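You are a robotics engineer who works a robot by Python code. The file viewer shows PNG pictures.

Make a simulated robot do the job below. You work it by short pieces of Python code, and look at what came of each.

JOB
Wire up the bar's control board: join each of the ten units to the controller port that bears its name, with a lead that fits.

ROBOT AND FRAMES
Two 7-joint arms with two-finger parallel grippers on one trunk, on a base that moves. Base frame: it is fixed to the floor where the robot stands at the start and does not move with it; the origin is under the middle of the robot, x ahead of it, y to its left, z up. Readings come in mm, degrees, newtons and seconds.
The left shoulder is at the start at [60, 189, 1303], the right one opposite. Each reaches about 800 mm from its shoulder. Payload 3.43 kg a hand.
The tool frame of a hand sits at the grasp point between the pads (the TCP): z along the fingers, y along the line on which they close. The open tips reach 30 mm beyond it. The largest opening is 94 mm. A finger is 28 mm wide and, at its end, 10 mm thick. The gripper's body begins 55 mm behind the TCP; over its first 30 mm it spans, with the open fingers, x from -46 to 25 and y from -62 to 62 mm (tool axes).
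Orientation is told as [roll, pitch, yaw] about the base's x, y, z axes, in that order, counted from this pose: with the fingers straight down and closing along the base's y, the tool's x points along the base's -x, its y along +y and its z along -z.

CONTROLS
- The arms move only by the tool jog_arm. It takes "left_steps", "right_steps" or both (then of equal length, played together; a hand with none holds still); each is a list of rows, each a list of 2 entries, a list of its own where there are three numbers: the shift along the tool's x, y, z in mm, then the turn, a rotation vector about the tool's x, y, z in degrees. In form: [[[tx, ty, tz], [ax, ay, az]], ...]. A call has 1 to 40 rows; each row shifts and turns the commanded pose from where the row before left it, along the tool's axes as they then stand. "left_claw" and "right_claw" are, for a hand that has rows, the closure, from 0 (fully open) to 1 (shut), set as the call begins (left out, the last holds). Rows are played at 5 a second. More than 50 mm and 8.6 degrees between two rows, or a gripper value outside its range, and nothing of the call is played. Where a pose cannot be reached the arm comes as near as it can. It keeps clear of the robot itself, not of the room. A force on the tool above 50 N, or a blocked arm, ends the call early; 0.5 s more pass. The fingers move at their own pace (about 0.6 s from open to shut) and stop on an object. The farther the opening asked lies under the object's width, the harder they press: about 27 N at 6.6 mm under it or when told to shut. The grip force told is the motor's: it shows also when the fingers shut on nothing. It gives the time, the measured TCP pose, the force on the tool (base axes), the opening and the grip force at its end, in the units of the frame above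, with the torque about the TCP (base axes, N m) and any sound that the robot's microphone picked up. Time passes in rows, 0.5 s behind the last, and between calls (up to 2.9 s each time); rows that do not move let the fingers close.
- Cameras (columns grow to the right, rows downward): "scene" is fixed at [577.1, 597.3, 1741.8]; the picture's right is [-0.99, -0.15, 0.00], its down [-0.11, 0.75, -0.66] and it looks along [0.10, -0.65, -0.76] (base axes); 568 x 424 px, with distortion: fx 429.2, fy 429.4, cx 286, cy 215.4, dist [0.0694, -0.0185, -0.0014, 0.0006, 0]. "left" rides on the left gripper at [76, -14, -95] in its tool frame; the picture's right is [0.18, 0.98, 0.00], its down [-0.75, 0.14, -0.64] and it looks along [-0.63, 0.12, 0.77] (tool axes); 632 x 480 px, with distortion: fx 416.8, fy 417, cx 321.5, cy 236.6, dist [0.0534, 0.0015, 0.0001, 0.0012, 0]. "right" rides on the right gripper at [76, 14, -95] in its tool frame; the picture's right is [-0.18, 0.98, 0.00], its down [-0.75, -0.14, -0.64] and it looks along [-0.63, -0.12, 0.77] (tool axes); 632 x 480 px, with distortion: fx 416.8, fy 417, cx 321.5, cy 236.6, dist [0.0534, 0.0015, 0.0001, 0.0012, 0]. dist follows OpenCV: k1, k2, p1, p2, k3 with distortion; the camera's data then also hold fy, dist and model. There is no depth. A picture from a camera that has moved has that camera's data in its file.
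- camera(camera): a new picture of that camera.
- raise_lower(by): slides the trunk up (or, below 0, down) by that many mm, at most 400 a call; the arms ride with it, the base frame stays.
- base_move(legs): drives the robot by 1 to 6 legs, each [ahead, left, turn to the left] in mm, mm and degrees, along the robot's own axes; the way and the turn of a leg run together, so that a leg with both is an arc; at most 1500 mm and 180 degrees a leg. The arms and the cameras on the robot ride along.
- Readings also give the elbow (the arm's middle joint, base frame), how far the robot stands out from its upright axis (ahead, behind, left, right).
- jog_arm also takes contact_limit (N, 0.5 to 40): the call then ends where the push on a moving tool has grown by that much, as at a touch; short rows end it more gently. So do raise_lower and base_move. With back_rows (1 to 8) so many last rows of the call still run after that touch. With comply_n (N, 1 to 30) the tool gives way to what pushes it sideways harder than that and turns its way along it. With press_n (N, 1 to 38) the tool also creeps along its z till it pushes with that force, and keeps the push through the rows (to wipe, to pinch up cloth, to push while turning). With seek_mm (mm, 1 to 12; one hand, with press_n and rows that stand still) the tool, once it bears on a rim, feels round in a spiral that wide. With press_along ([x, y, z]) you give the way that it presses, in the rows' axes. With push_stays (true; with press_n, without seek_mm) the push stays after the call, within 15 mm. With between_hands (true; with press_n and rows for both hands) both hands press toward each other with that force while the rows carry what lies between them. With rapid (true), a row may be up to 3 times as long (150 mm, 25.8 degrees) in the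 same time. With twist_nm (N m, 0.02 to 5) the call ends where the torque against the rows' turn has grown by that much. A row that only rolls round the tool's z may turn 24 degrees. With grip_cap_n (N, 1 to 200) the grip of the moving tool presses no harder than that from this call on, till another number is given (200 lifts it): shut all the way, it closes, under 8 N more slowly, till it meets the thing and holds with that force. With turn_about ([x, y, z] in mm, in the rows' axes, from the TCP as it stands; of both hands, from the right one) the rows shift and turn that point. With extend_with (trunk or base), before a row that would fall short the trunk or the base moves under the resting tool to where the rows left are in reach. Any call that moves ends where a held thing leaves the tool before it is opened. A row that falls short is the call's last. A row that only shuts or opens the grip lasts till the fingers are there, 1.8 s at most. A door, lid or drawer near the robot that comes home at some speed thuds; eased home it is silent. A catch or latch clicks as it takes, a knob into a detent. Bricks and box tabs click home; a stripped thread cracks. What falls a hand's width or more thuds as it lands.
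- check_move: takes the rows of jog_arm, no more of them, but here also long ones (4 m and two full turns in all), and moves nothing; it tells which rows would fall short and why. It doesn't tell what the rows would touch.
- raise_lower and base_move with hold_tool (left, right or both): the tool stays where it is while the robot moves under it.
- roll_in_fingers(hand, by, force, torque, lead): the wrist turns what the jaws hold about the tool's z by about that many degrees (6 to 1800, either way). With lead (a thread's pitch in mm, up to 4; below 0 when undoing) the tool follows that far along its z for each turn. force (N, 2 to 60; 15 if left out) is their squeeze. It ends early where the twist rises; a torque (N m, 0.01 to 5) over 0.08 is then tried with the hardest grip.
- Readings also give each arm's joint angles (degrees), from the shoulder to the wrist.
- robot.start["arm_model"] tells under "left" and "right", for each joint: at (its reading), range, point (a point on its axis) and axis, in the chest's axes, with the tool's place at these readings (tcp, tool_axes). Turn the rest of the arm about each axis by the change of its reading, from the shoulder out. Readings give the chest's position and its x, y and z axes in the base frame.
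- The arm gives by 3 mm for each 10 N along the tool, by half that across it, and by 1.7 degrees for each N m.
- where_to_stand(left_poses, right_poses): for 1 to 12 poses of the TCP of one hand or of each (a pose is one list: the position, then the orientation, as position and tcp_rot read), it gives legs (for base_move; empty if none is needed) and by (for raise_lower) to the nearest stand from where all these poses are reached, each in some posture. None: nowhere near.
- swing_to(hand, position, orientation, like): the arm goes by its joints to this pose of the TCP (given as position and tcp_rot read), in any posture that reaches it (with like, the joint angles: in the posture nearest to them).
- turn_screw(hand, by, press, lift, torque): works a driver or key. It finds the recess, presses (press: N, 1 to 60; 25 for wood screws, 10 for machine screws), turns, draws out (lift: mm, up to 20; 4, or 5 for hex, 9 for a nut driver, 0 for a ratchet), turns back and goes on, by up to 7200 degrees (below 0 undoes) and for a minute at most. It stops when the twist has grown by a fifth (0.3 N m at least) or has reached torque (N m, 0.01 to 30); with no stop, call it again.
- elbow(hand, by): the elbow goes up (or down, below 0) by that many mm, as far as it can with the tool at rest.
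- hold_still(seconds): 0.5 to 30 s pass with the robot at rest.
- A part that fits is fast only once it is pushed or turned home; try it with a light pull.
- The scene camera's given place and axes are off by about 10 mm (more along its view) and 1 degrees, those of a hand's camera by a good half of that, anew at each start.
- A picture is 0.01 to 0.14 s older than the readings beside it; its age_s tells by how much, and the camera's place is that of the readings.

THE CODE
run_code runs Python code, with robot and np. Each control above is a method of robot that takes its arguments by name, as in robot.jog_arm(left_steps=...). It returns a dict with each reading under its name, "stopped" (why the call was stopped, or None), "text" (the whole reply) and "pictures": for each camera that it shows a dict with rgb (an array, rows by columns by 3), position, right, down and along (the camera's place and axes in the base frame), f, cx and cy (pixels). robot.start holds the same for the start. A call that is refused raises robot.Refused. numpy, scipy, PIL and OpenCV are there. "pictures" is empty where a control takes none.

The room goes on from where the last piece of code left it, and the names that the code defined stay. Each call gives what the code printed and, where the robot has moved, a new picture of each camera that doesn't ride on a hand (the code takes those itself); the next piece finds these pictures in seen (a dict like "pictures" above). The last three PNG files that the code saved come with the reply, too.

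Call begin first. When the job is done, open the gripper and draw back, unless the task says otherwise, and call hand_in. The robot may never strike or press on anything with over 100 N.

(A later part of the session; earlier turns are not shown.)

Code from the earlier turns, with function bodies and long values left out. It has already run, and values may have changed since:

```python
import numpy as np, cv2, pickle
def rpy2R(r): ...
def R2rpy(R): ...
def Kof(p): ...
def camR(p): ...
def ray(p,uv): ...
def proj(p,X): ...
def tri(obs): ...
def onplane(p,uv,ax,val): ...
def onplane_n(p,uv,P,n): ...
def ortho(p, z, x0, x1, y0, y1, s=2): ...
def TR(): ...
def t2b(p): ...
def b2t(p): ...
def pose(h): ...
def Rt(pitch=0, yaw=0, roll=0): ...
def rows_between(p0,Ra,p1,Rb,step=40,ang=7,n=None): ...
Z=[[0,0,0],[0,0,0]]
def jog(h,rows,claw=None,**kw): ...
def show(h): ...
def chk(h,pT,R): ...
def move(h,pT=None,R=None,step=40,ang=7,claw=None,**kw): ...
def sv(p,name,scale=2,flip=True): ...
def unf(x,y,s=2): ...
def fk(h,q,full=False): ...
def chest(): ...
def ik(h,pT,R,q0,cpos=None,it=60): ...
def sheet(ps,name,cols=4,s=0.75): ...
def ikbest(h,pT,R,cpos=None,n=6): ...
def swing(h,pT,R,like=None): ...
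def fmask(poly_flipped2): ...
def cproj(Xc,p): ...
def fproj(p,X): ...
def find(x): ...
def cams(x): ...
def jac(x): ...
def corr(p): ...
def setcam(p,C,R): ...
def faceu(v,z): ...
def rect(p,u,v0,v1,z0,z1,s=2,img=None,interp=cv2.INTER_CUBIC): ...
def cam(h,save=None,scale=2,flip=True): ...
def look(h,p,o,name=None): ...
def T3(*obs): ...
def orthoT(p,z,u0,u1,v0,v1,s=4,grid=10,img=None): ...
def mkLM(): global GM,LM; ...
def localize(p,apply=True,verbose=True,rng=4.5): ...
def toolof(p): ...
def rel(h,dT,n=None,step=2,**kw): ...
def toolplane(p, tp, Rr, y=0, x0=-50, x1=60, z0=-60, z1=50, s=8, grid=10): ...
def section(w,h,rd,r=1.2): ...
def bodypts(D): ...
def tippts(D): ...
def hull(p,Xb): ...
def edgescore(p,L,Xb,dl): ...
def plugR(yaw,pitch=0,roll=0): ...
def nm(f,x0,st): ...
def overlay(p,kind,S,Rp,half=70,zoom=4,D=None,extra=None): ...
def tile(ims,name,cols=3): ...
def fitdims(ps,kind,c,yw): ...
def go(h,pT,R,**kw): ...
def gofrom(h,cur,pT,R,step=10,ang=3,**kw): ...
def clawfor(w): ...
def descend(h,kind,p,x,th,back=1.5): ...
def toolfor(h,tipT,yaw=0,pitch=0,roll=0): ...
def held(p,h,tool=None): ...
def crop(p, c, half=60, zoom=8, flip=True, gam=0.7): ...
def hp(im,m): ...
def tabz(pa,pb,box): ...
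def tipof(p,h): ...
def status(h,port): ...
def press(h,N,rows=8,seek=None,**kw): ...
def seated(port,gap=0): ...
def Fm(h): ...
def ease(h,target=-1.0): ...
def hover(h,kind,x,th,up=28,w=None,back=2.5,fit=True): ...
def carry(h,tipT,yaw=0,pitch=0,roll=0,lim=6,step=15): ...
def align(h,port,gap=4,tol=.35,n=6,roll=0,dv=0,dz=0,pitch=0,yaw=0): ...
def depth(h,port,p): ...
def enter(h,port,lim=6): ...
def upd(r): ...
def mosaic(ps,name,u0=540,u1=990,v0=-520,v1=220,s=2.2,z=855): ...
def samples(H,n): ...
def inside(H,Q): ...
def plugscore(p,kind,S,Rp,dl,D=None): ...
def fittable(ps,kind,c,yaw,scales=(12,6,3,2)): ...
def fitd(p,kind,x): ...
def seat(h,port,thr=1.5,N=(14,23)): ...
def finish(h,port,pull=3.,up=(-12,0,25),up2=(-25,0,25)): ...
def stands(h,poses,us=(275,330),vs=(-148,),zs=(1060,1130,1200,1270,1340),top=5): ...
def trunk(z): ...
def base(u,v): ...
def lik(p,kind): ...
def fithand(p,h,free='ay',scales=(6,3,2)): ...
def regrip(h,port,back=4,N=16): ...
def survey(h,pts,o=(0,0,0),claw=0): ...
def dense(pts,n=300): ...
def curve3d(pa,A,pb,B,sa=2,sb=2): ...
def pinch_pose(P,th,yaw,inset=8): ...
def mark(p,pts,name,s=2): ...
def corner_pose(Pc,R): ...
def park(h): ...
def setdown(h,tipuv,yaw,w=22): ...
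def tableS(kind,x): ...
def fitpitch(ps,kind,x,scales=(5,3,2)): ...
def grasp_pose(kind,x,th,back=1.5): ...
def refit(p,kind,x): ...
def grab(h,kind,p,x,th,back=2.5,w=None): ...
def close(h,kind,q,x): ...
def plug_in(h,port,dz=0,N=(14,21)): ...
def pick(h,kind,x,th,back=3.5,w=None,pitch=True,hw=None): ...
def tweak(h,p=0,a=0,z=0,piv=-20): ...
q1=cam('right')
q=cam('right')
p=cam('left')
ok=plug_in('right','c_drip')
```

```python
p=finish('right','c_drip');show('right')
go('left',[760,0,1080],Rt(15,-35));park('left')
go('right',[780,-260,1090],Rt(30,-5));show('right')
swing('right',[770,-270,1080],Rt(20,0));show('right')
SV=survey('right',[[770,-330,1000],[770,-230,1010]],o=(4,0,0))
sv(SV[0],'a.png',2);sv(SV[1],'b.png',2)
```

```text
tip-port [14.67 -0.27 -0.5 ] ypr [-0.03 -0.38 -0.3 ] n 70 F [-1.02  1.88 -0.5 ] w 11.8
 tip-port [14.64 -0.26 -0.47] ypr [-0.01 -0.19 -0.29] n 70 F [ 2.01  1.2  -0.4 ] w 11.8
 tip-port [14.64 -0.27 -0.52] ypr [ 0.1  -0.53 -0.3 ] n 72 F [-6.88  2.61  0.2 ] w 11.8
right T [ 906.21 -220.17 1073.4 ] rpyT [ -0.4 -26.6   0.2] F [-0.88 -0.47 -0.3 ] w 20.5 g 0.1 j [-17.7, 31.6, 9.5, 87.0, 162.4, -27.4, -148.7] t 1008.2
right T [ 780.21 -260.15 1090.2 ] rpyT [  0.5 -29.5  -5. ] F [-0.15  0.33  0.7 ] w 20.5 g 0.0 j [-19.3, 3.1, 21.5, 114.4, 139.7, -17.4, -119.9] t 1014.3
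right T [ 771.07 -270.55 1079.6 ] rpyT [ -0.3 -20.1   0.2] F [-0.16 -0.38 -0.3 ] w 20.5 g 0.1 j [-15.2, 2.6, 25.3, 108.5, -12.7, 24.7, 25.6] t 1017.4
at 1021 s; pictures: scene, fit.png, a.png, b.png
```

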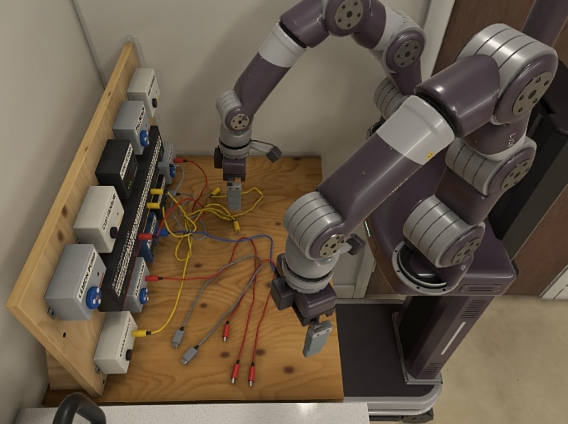

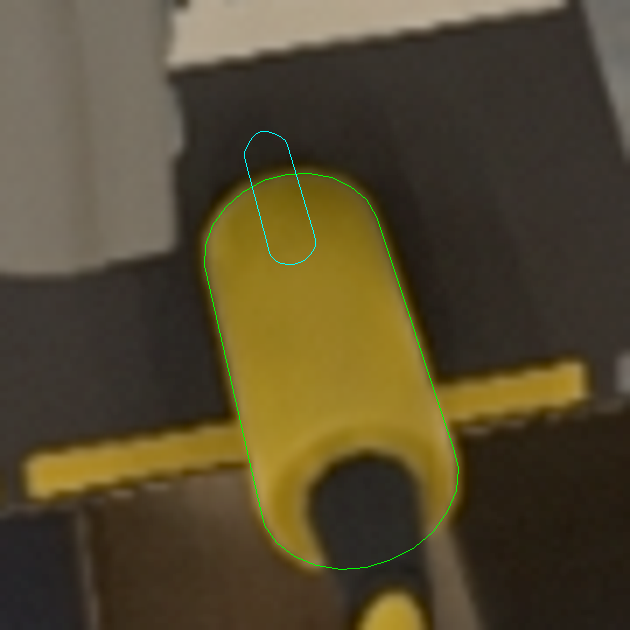

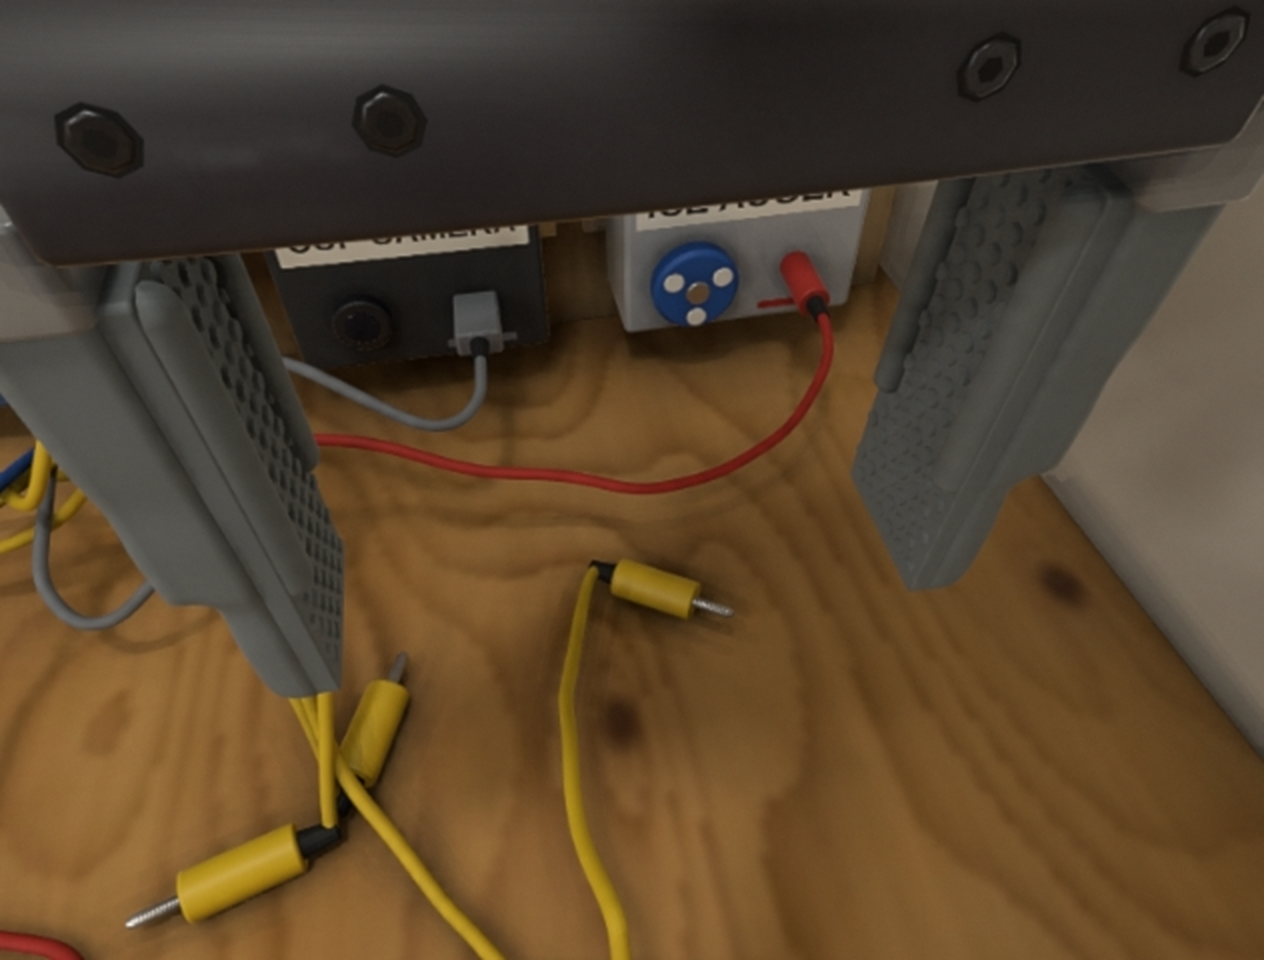

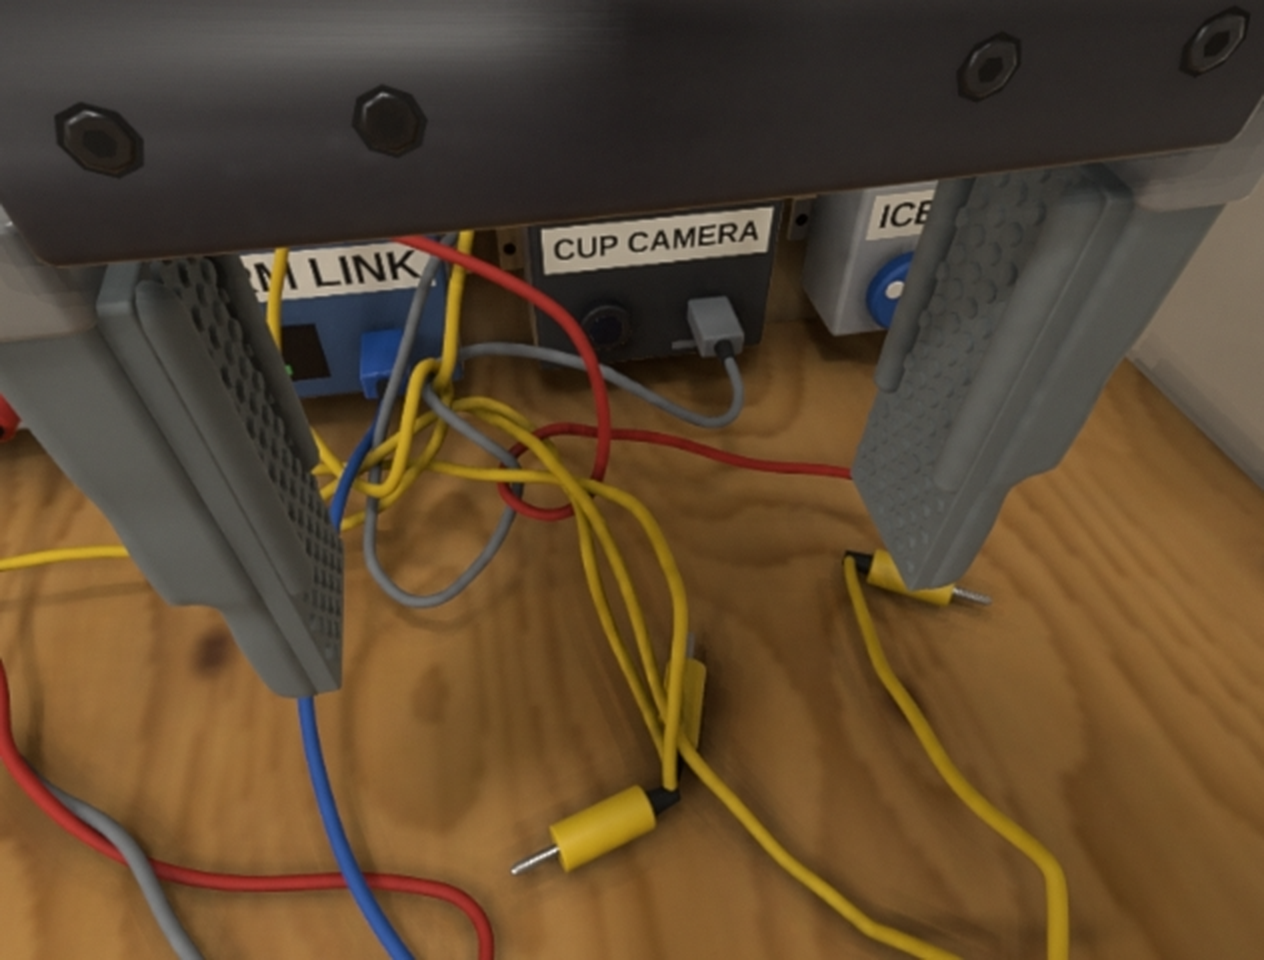

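```python
A,B=SV
print('Y3b tip',T3((A,(130,923)),(B,(514,871))),'boot',T3((A,(338,835)),(B,(678,797))))
print('Y3a tip',T3((A,(403,655)),(B,(691,636))),'YR tip',T3((A,(733,612)),(B,(989,601))),'boot',T3((A,(592,569)),(B,(847,558))))
t=T3((A,(130,923)),(B,(514,871)))[0];b_=T3((A,(338,835)),(B,(678,797)))[0];d=t-b_;yw=np.degrees(np.arctan2(d[1],d[0]));ph=np.degrees(np.arcsin(-d[2]/np.linalg.norm(d)));c=b_+d*24/52
xB,s=fitpitch([A,B],'yel',[c[0],c[1],yw,max(ph,0.5)]);print(c,yw,ph,xB,s)
tile([overlay(p_,'yel',*tableS('yel',xB),half=60) for p_ in (A,B)],'fit.png')
g,R=grasp_pose('yel',xB,26-xB[3],3.5);print(ikbest('right',g,R))
```

```text
Y3b tip (array([ 773.77, -198.97,  855.57]), np.float64(1.7)) boot (array([ 785.12, -248.3 ,  854.85]), np.float64(1.4))
Y3a tip (array([ 838.21, -265.96,  855.31]), np.float64(1.5)) YR tip (array([ 835.11, -374.6 ,  851.55]), np.float64(1.6)) boot (array([ 859.92, -330.75,  855.47]), np.float64(1.2))
[ 779.88 -225.53  855.18] 102.95864470939439 -0.8114145293917664 [ 780.39 -225.15  105.57   -0.33] 0.45
(array([  -3.66,   35.83,   42.75,   70.38,   38.71,   43.98, -133.5 ]), np.float64(11.015650963488305))
at 1021 s; pictures: fit.png
```

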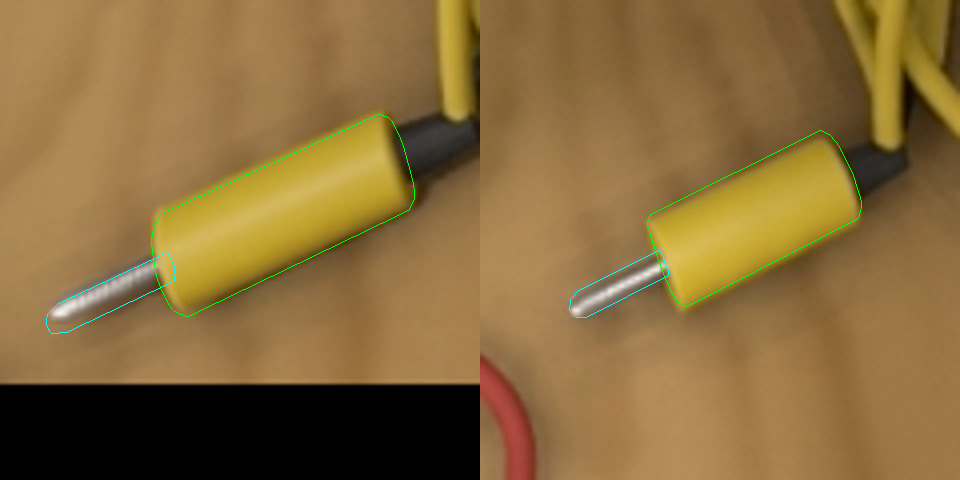

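```python
xB=np.array([780.4,-225.2,105.]);g,R=grasp_pose('yel',xB,26,3.5)
go('right',[775,-260,1010],Rt(15,55),claw=clawfor(24));go('right',g+[0,-10,90],R)
p,x=hover('right','yel',xB,26,up=30,w=22,back=3.5);show('right')
```

```text
fit [ 778.89 -227.43  104.22] 0.56
right T [ 786.97 -248.77  914.2 ] rpyT [ -0.3 -26.1 105.2] F [0.06 0.4  0.6 ] w 21.6 g 0.1 j [-2.7, 32.8, 38.0, 76.5, 37.5, 44.9, -132.3] t 1027.1
at 1027 s; pictures: scene, h.png, fit.png
```

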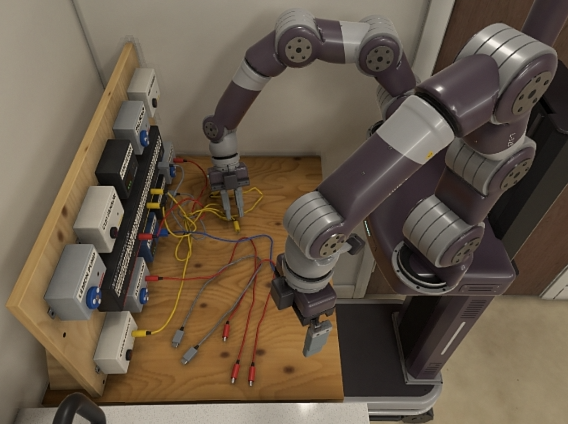

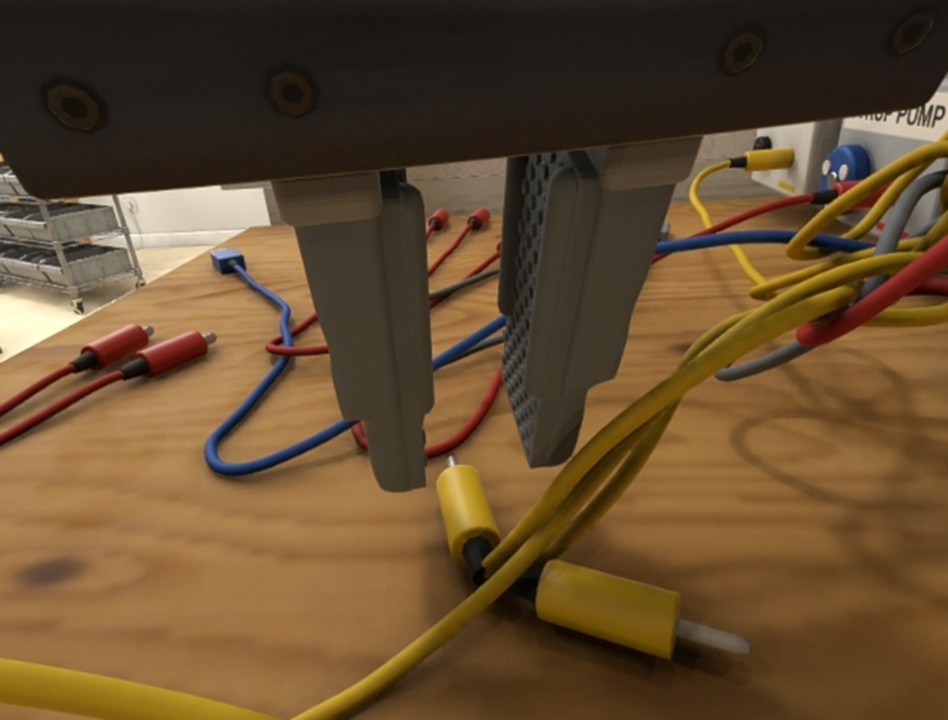

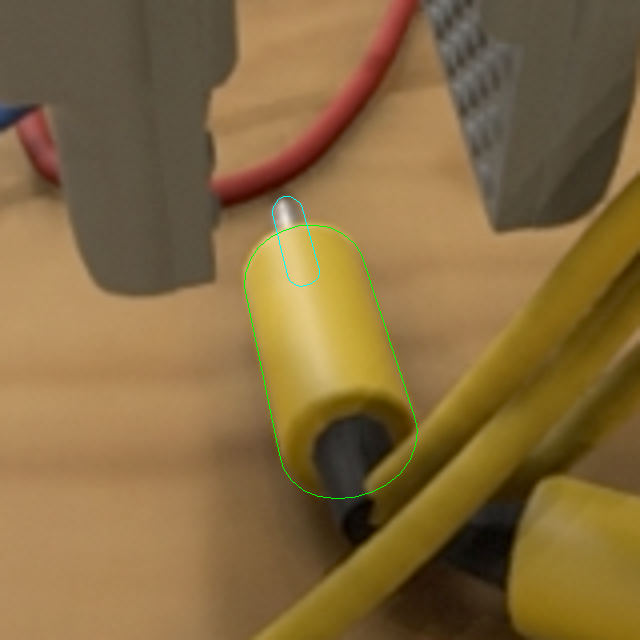

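```python
q,x,dz=grab('right','yel',p,x,26,back=2.5,w=19);print(dz)
x2,s=fittable([q],'yel',x[:2],x[2],scales=(5,3,2));xp,sp=fitpitch([q],'yel',x2);print(x2,s,xp,sp)
sv(q,'h.png',1.5);overlay(q,'yel',*tableS('yel',xp),half=60,zoom=5).save('fit.png')
```

```text
fit2 [ 779.27 -225.66  104.2 ] 0.53
 touch True [ 783.61 -238.22  883.54] want [ 783.5  -239.12  882.9 ] read z 882.5
0.6423762845458896
[ 779.64 -225.37  104.07] 0.5129189390252418 [ 779.7  -225.69  103.95    0.53] 0.52
at 1033 s; pictures: scene, h.png, fit.png
```

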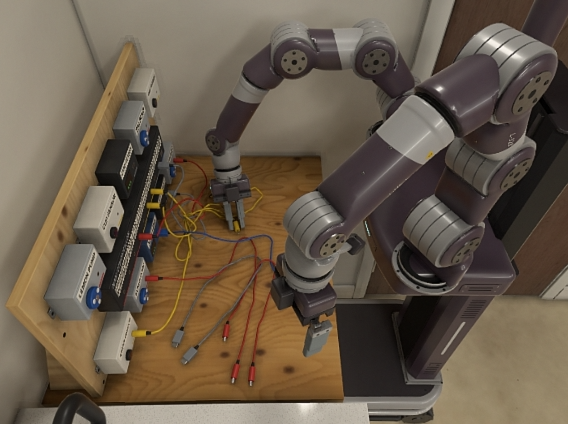

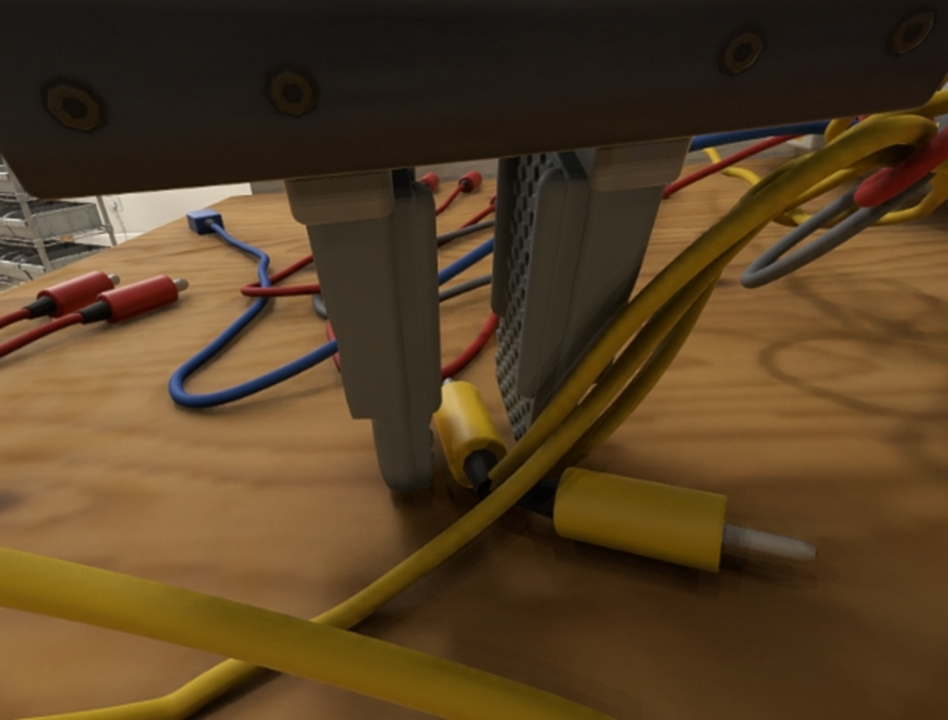

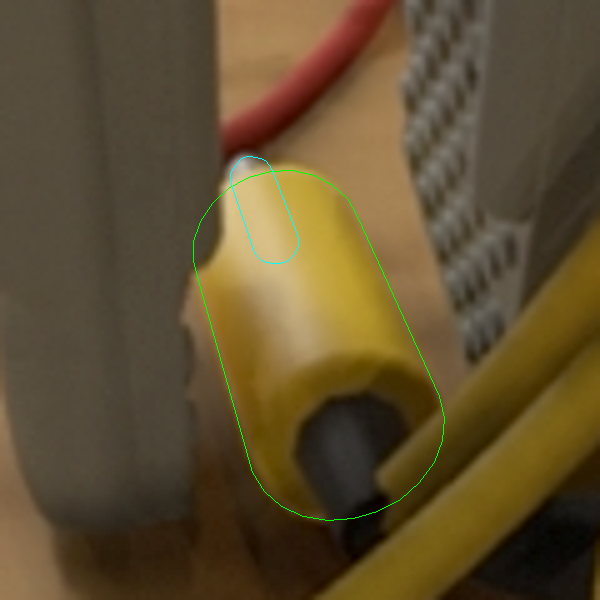

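```python
q3=close('right','yel',q,x2)
carry('right',[775,-205,925],yaw=70,pitch=0,lim=3,step=8)
carry('right',[815,-195,985],yaw=15,pitch=-3,lim=3,step=8);print(Fm('right'));q=cam('right');sv(q,'a.png',1.5)
carry('right',[880,-155,1022],yaw=3,pitch=0,lim=3,step=8);print(Fm('right'));q=cam('right');sv(q,'h.png',1.5);print(fithand(q,'right','ayp')[1:])
```

```text
at touch [ 779.73 -226.47  104.18] 0.52 dz -0.7 S [-12.1    1.07  35.46] pitch fit (array([ 779.78, -226.73,  104.12,    0.39]), 0.52)
 width 11.4 26.8 theta 26.1 corner ahead of shoulder -0.7
 F [0.22 0.77 0.4 ] 11.4 in hand ({'a': np.float64(0.07), 'y': np.float64(0.15), 'p': np.float64(-0.15)}, 0.4)
 carried F [-0.09 -0.59 -0.1 ] w 11.5 j [-4.2, 13.6, 45.7, 93.2, 57.6, 28.6, -118.0]
 carried F [ 0.31  0.05 -0.2 ] w 11.5 j [-22.1, 30.2, -4.9, 126.3, -23.8, 6.0, 29.9]
[-0.06 -0.07 -0.07]
 carried F [ 0.26  0.36 -0.2 ] w 11.4 j [-28.2, 36.3, -7.7, 108.1, -30.6, 22.0, 51.4]
[-0.1  -0.25 -0.28]
({'a': np.float64(0.95), 'y': np.float64(-0.2), 'p': np.float64(5.46)}, 0.37)
at 1048 s; pictures: scene, fit.png, a.png, h.png
```

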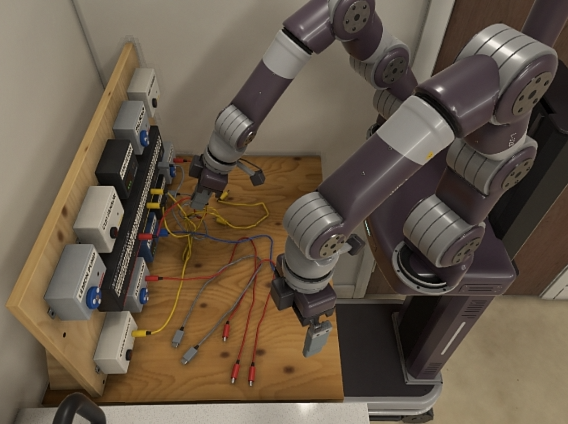

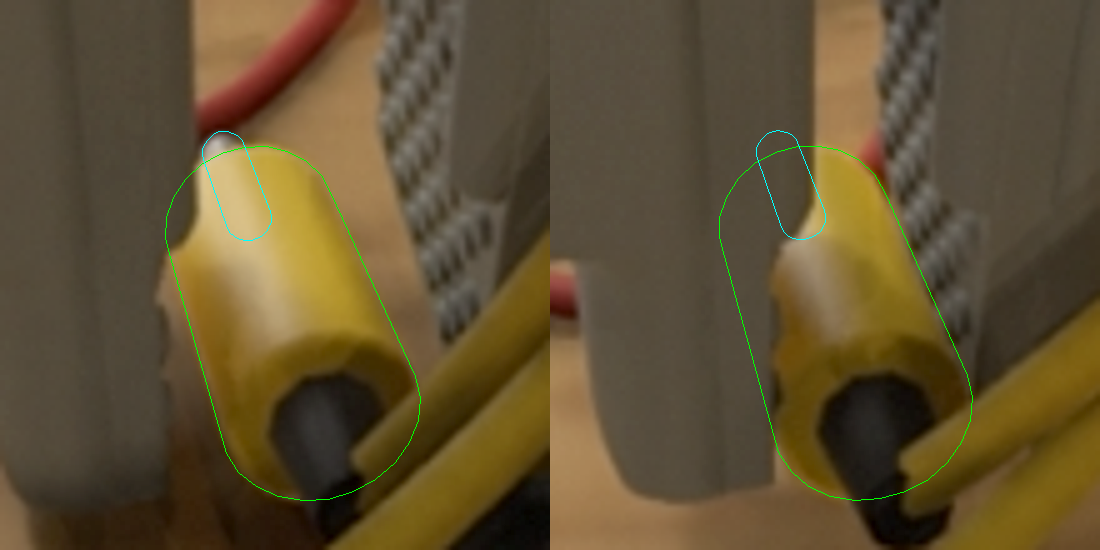

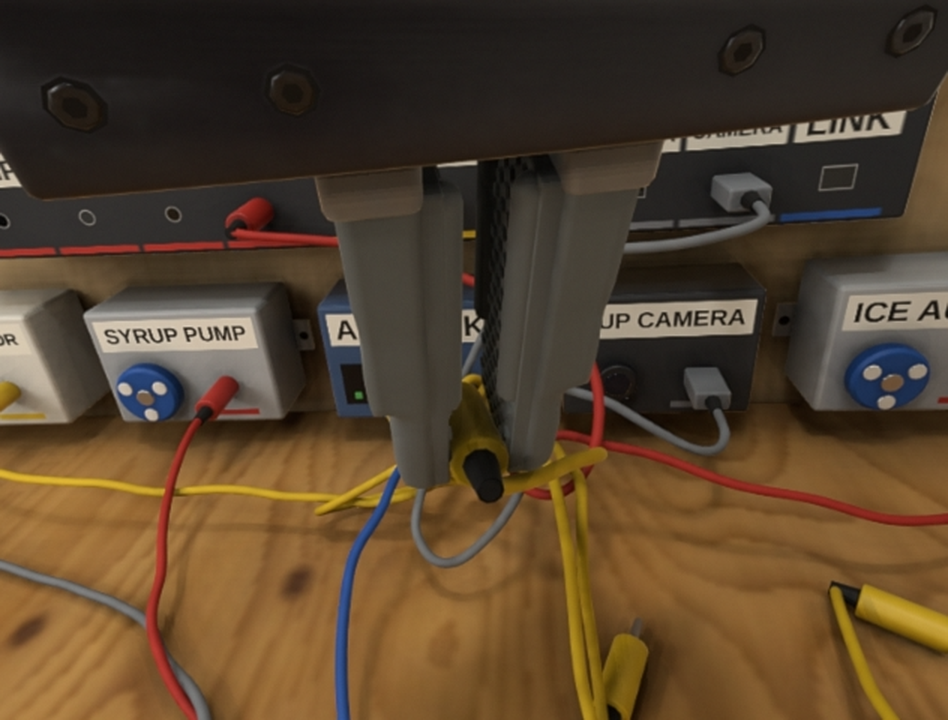

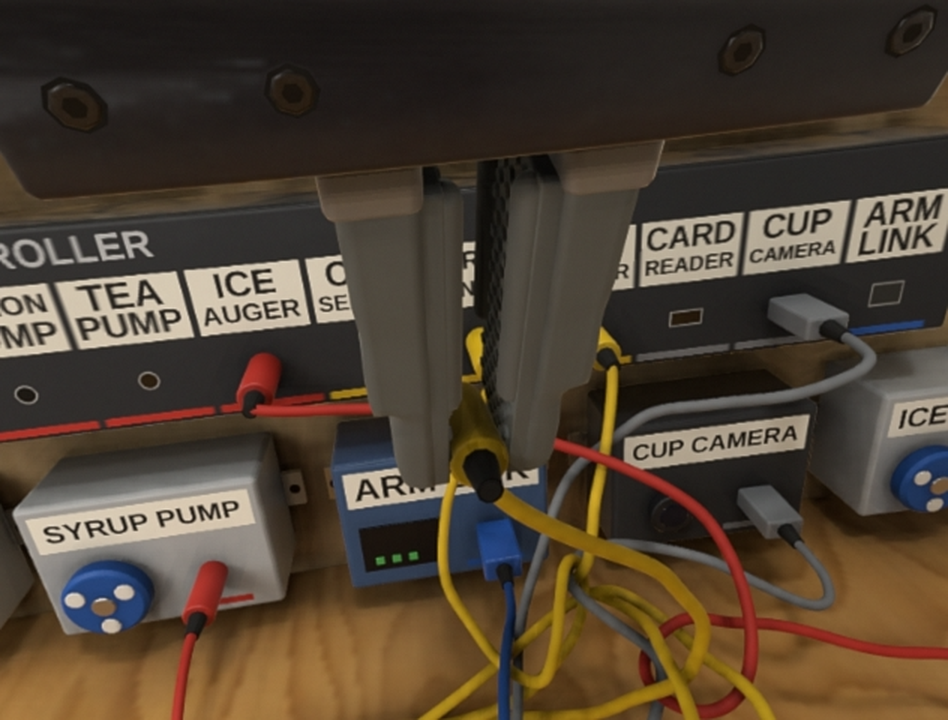

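```python
carry('right',[952,-129,1020],yaw=0,pitch=0,lim=3,step=8);jog('right',[Z]);q=cam('right');sv(q,'a.png',1.5);print(fithand(q,'right','ayp')[1:]);im=overlay(q,'yel',*held(q,'right'),half=50,zoom=6)
carry('right',[957,-129,996],yaw=0,pitch=0,lim=3,step=5);print(Fm('right'));q=cam('right');sv(q,'h.png',1.5);print(fithand(q,'right','ayp')[1:]);tile([im,overlay(q,'yel',*held(q,'right'),half=50,zoom=6)],'fit.png')
```

```text
carried F [-0.93  0.55 -0.3 ] w 11.4 j [-27.6, 50.2, -11.2, 86.2, -21.3, 33.3, 42.7]
({'a': np.float64(-0.76), 'y': np.float64(0.16), 'p': np.float64(-2.56)}, 0.44)
 carried F [ 0.91 -0.65 -0.1 ] w 11.4 j [-27.4, 52.5, -10.0, 85.3, -23.8, 30.7, 45.6]
[-0.02 -0.28 -0.09]
({'a': np.float64(-0.26), 'y': np.float64(0.06), 'p': np.float64(-0.91)}, 0.41)
at 1058 s; pictures: scene, a.png, h.png, fit.png
```

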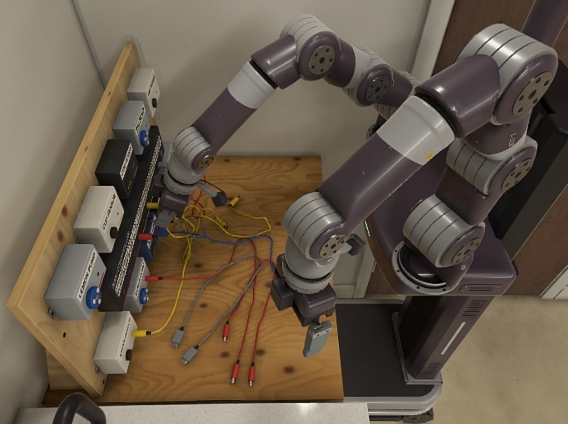

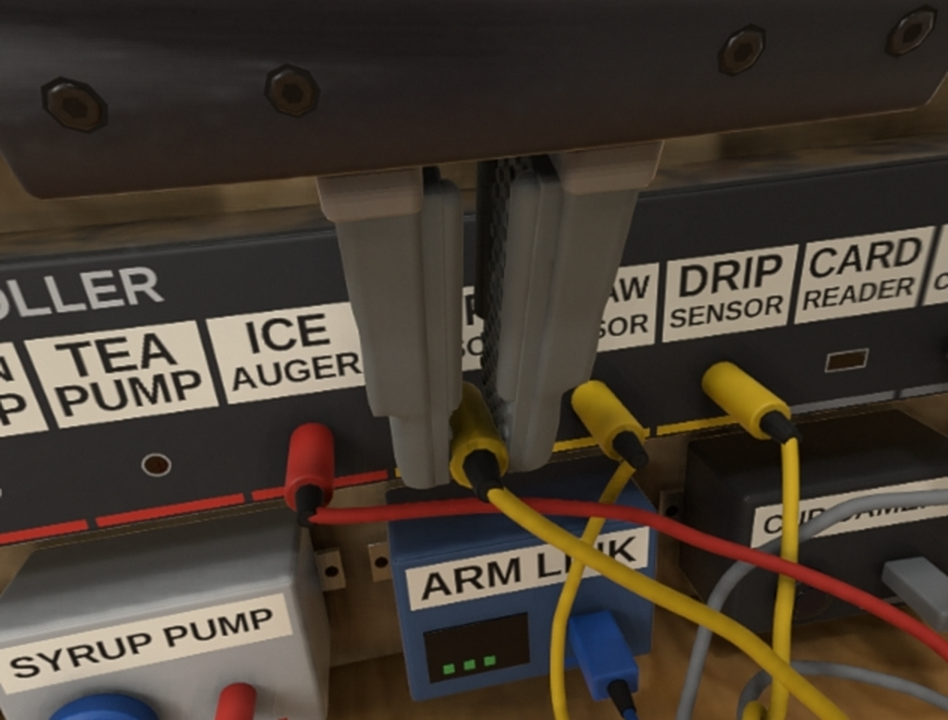

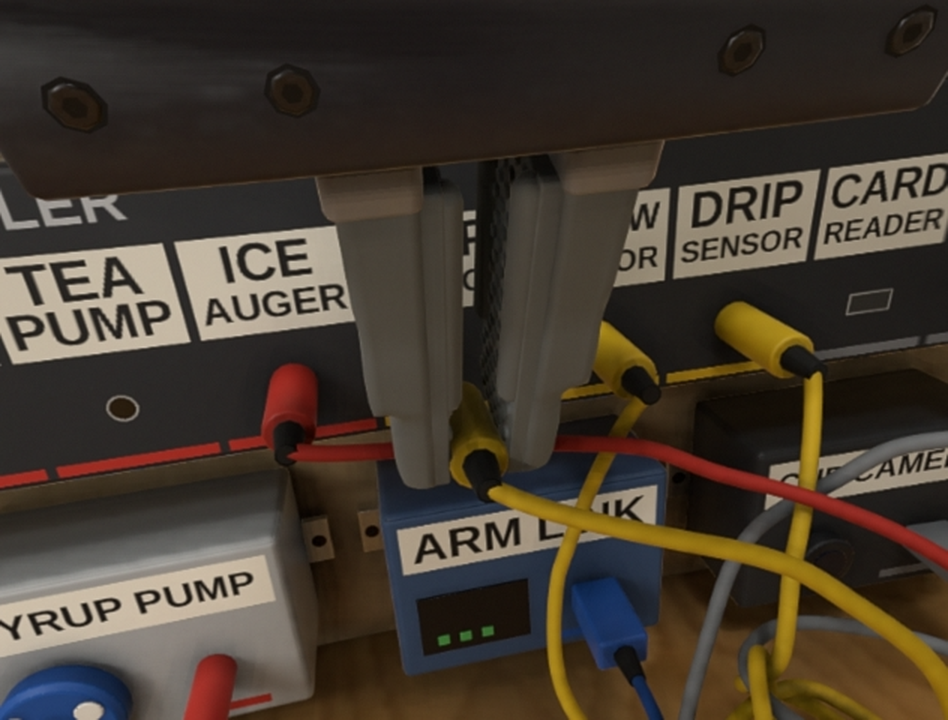

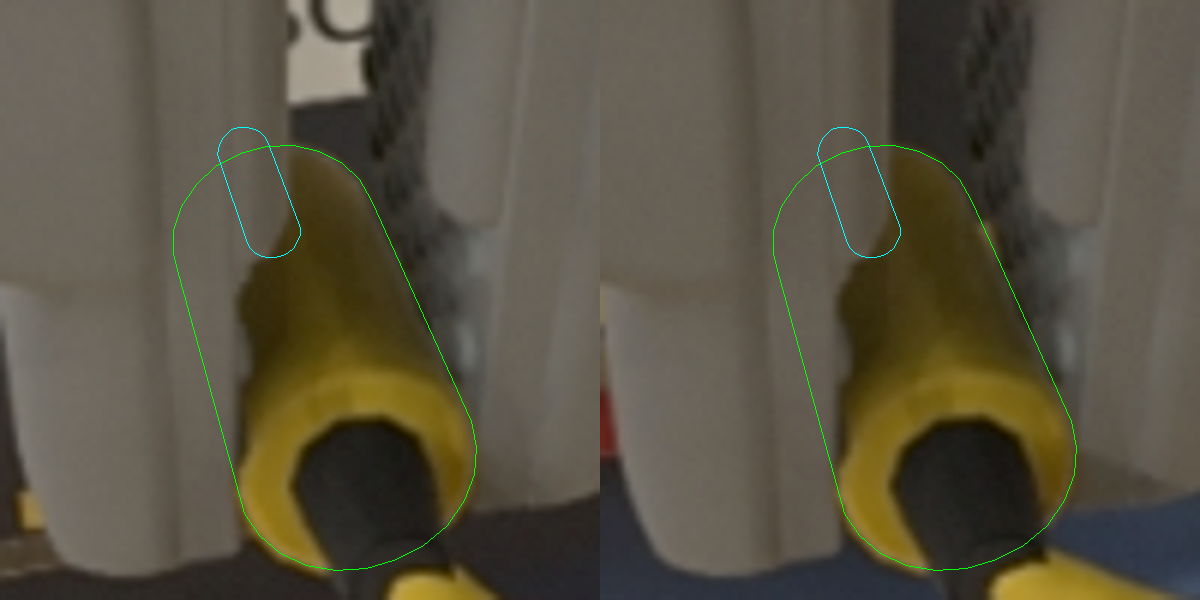

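```python
ok=plug_in('right','c_cupS');print(ok)
if ok: p=regrip('right','c_cupS');overlay(p,'yel',*seated('c_cupS'),half=50,zoom=6).save('fit.png')
```

```text
carried F [-0.26 -0.36 -0.6 ] w 11.4 j [-27.3, 51.9, -9.7, 86.3, -24.2, 29.9, 46.1]
 tip err [-13.11   0.04  -0.07] ypr [-0.27  0.14 -0.18] n 95
 tip err [ 0.51 -1.1  -0.42] ypr [0.22 0.01 0.23] n 82
 tip err [-0.21  0.31  0.89] ypr [0.24 0.04 0.22] n 88
 tip err [ 0.66  0.39 -0.58] ypr [ 0.21 -0.01  0.22] n 84
 tip err [ 0.3  -0.22  0.21] ypr [0.25 0.09 0.24] n 83
 in hand {'a': np.float64(-0.39), 'y': np.float64(0.09), 'p': np.float64(-0.91)} 0.42 [-26.3, 53.8, -10.2, 82.9, -21.3, 31.1, 42.0]
 tip-port [ 8.7  -0.12  0.07] ypr [ 0.22 -0.54  0.08] n 80 F [-0.23  0.44 -0.2 ] w 11.5
 press 14 []
 tip-port [12.5  -0.11  0.02] ypr [ 0.24 -0.64 -0.05] n 77 F [-9.45  1.09  1.4 ] w 11.5
  [sound] 1072.3 heard: snap
 press 21 ['heard: snap']
 tip-port [13.61 -0.15 -0.09] ypr [-0.01 -1.16 -0.04] n 76 F [-19.83   2.63  -0.6 ] w 11.5
 torque [-0.03, 0.41, -0.08]
True
 tip-port [13.65 -0.13  0.02] ypr [-0.11 -0.22 -0.21] n 73 F [ 0.5  -2.61  0.2 ] w 11.5
 moved back 29.9
 press 16 []
 tip-port [14.47 -0.33 -0.16] ypr [-0.17 -1.15 -0.38] n 74 F [-16.5   -0.63   1.3 ] w 11.2
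 further 0.81
at 1081 s; pictures: scene, h.png, seat.png, fit.png
```

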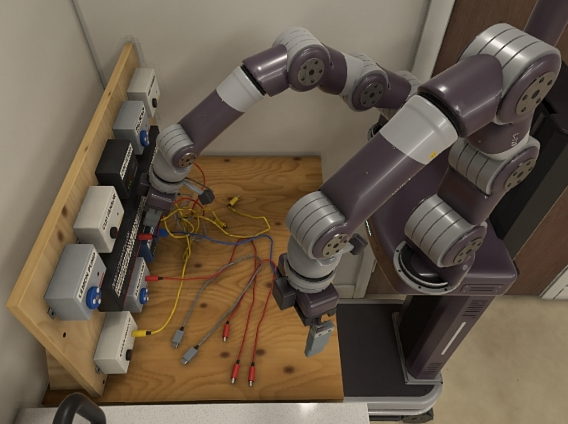

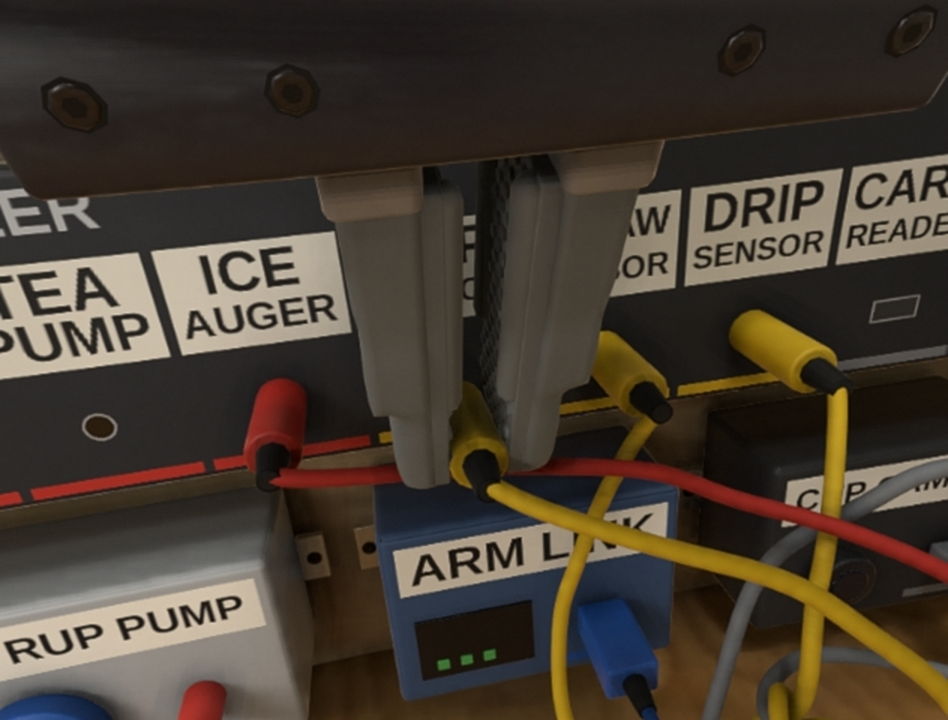

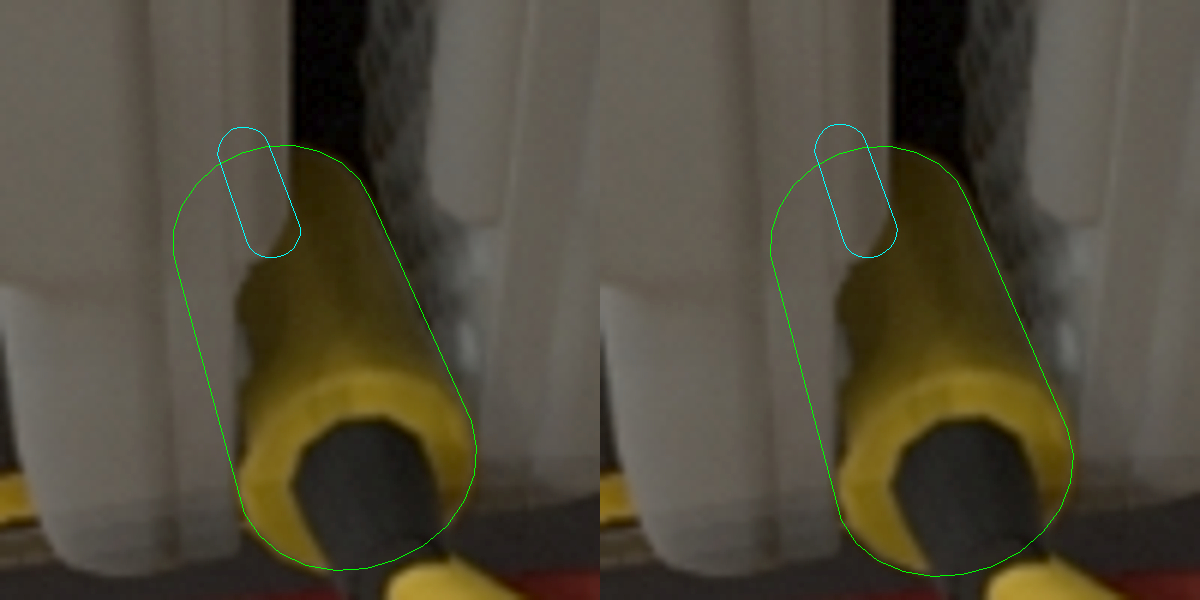

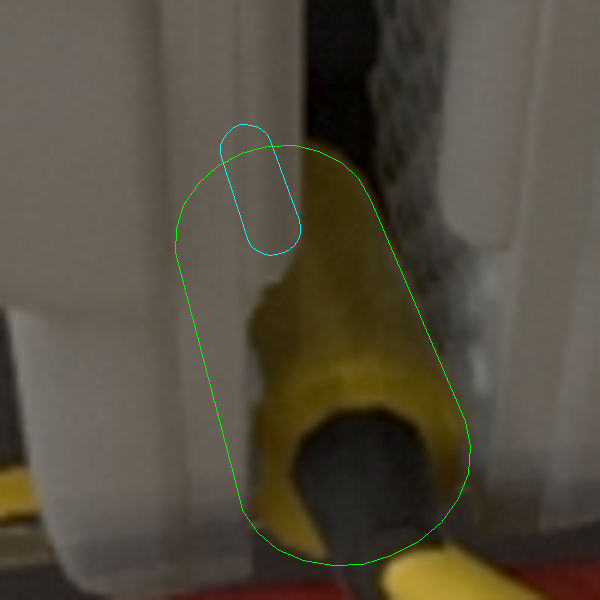

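```python
p=finish('right','c_cupS')
go('right',[800,-200,1060],Rt(15,0),claw=0)
SV=survey('right',[[780,-340,1020],[780,-200,1020],[650,-280,1020]],o=(4,0,0))
sv(SV[0],'a.png',2);sv(SV[1],'b.png',2)
```

```text
tip-port [14.44 -0.34 -0.  ] ypr [-0.36 -0.3  -0.49] n 76 F [ 0.1  -1.94  1.  ] w 11.2
 tip-port [14.41 -0.33  0.09] ypr [-0.42  0.08 -0.45] n 75 F [ 3.19 -3.54  0.  ] w 11.2
 tip-port [14.41 -0.32  0.04] ypr [-0.35 -0.46 -0.55] n 76 F [-2.87 -2.79  0.5 ] w 11.2
at 1103 s; pictures: scene, fit.png, a.png, b.png
```

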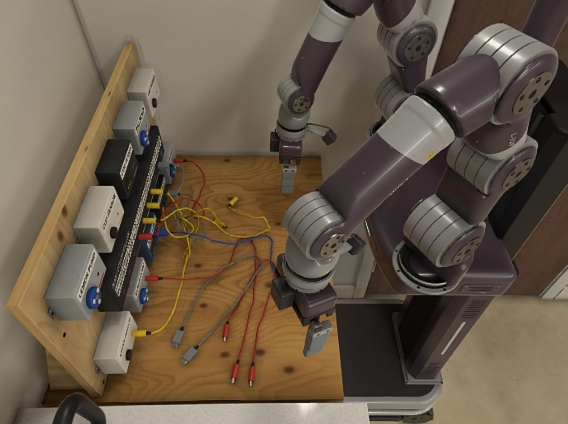

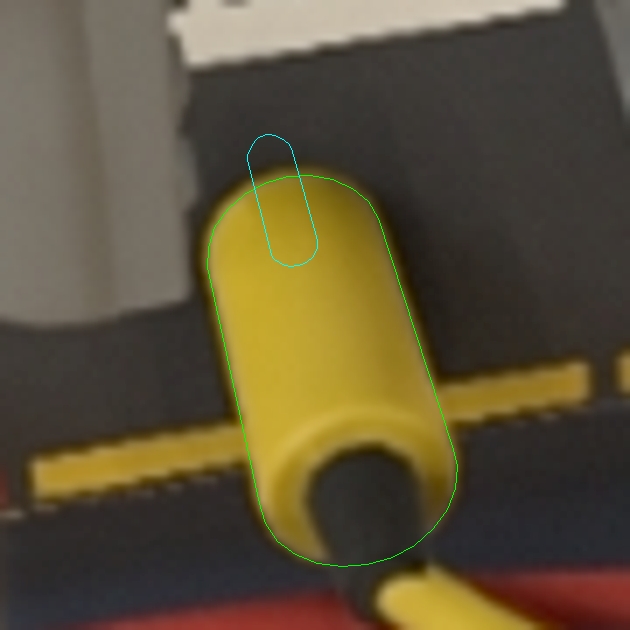

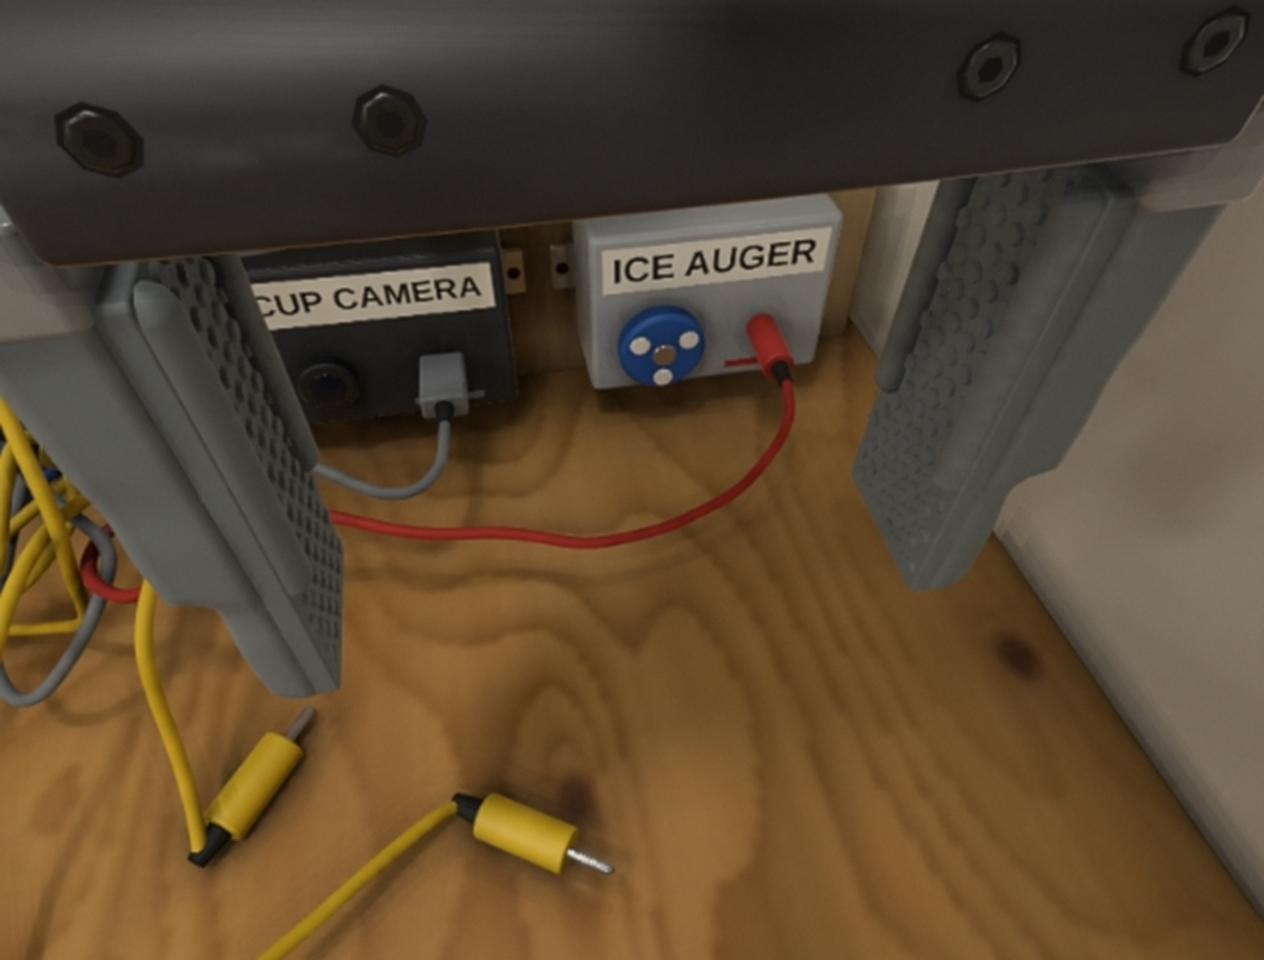

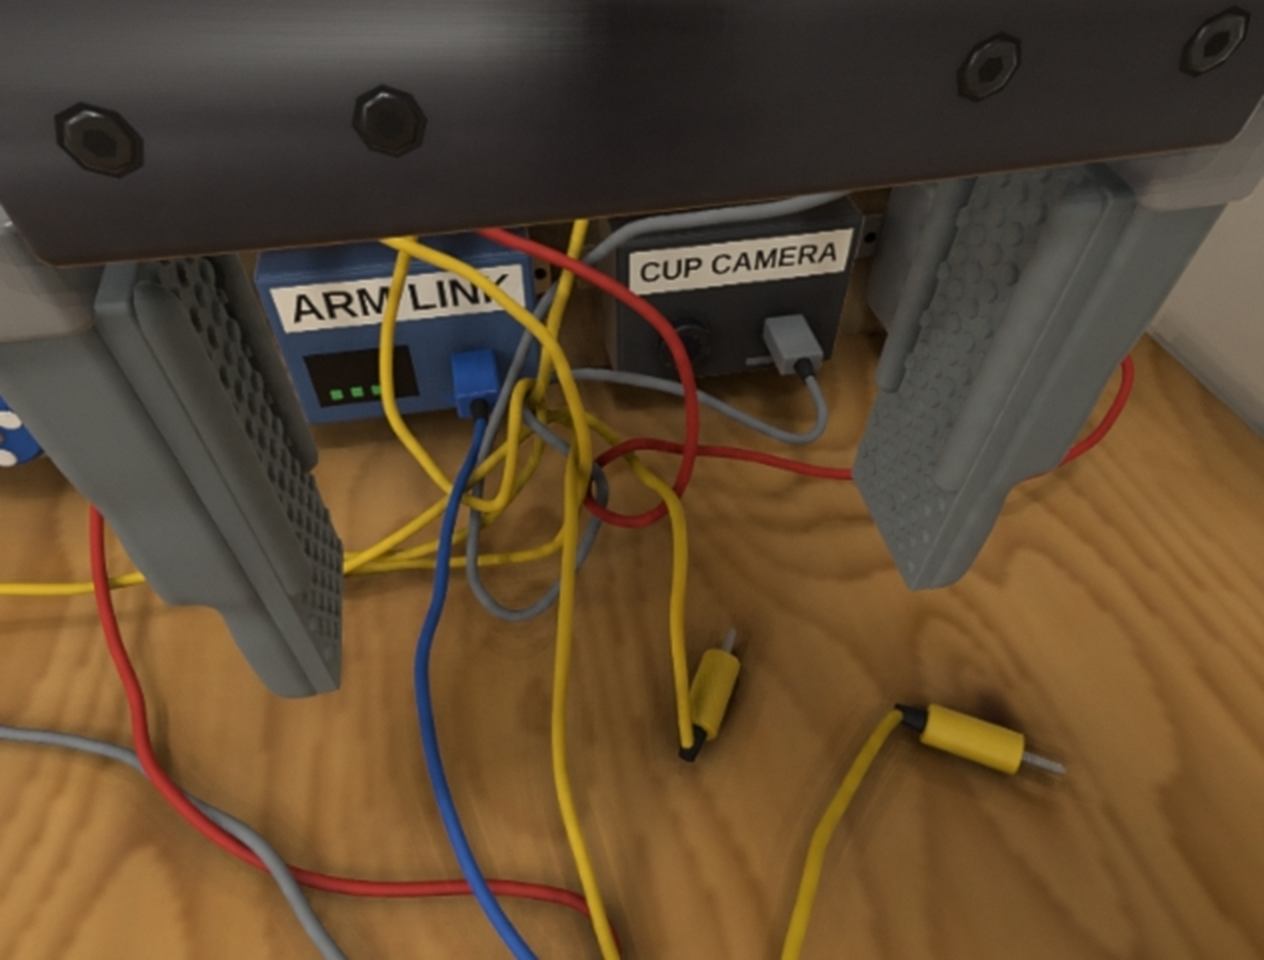

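```python
park('right')
SL=survey('left',[[640,90,1040],[640,-60,1030],[770,-60,1030],[780,80,1040]],o=(4,0,0))
mosaic([seen['scene'] if 0 else SV[2],SV[0],SV[1]]+SL,'o.png',u0=540,u1=980,v0=-440,v1=210,s=2.2)
sv(SL[0],'a.png',2);sv(SL[3],'b.png',2)
```

```text
at 1113 s; pictures: scene, o.png, a.png, b.png
```

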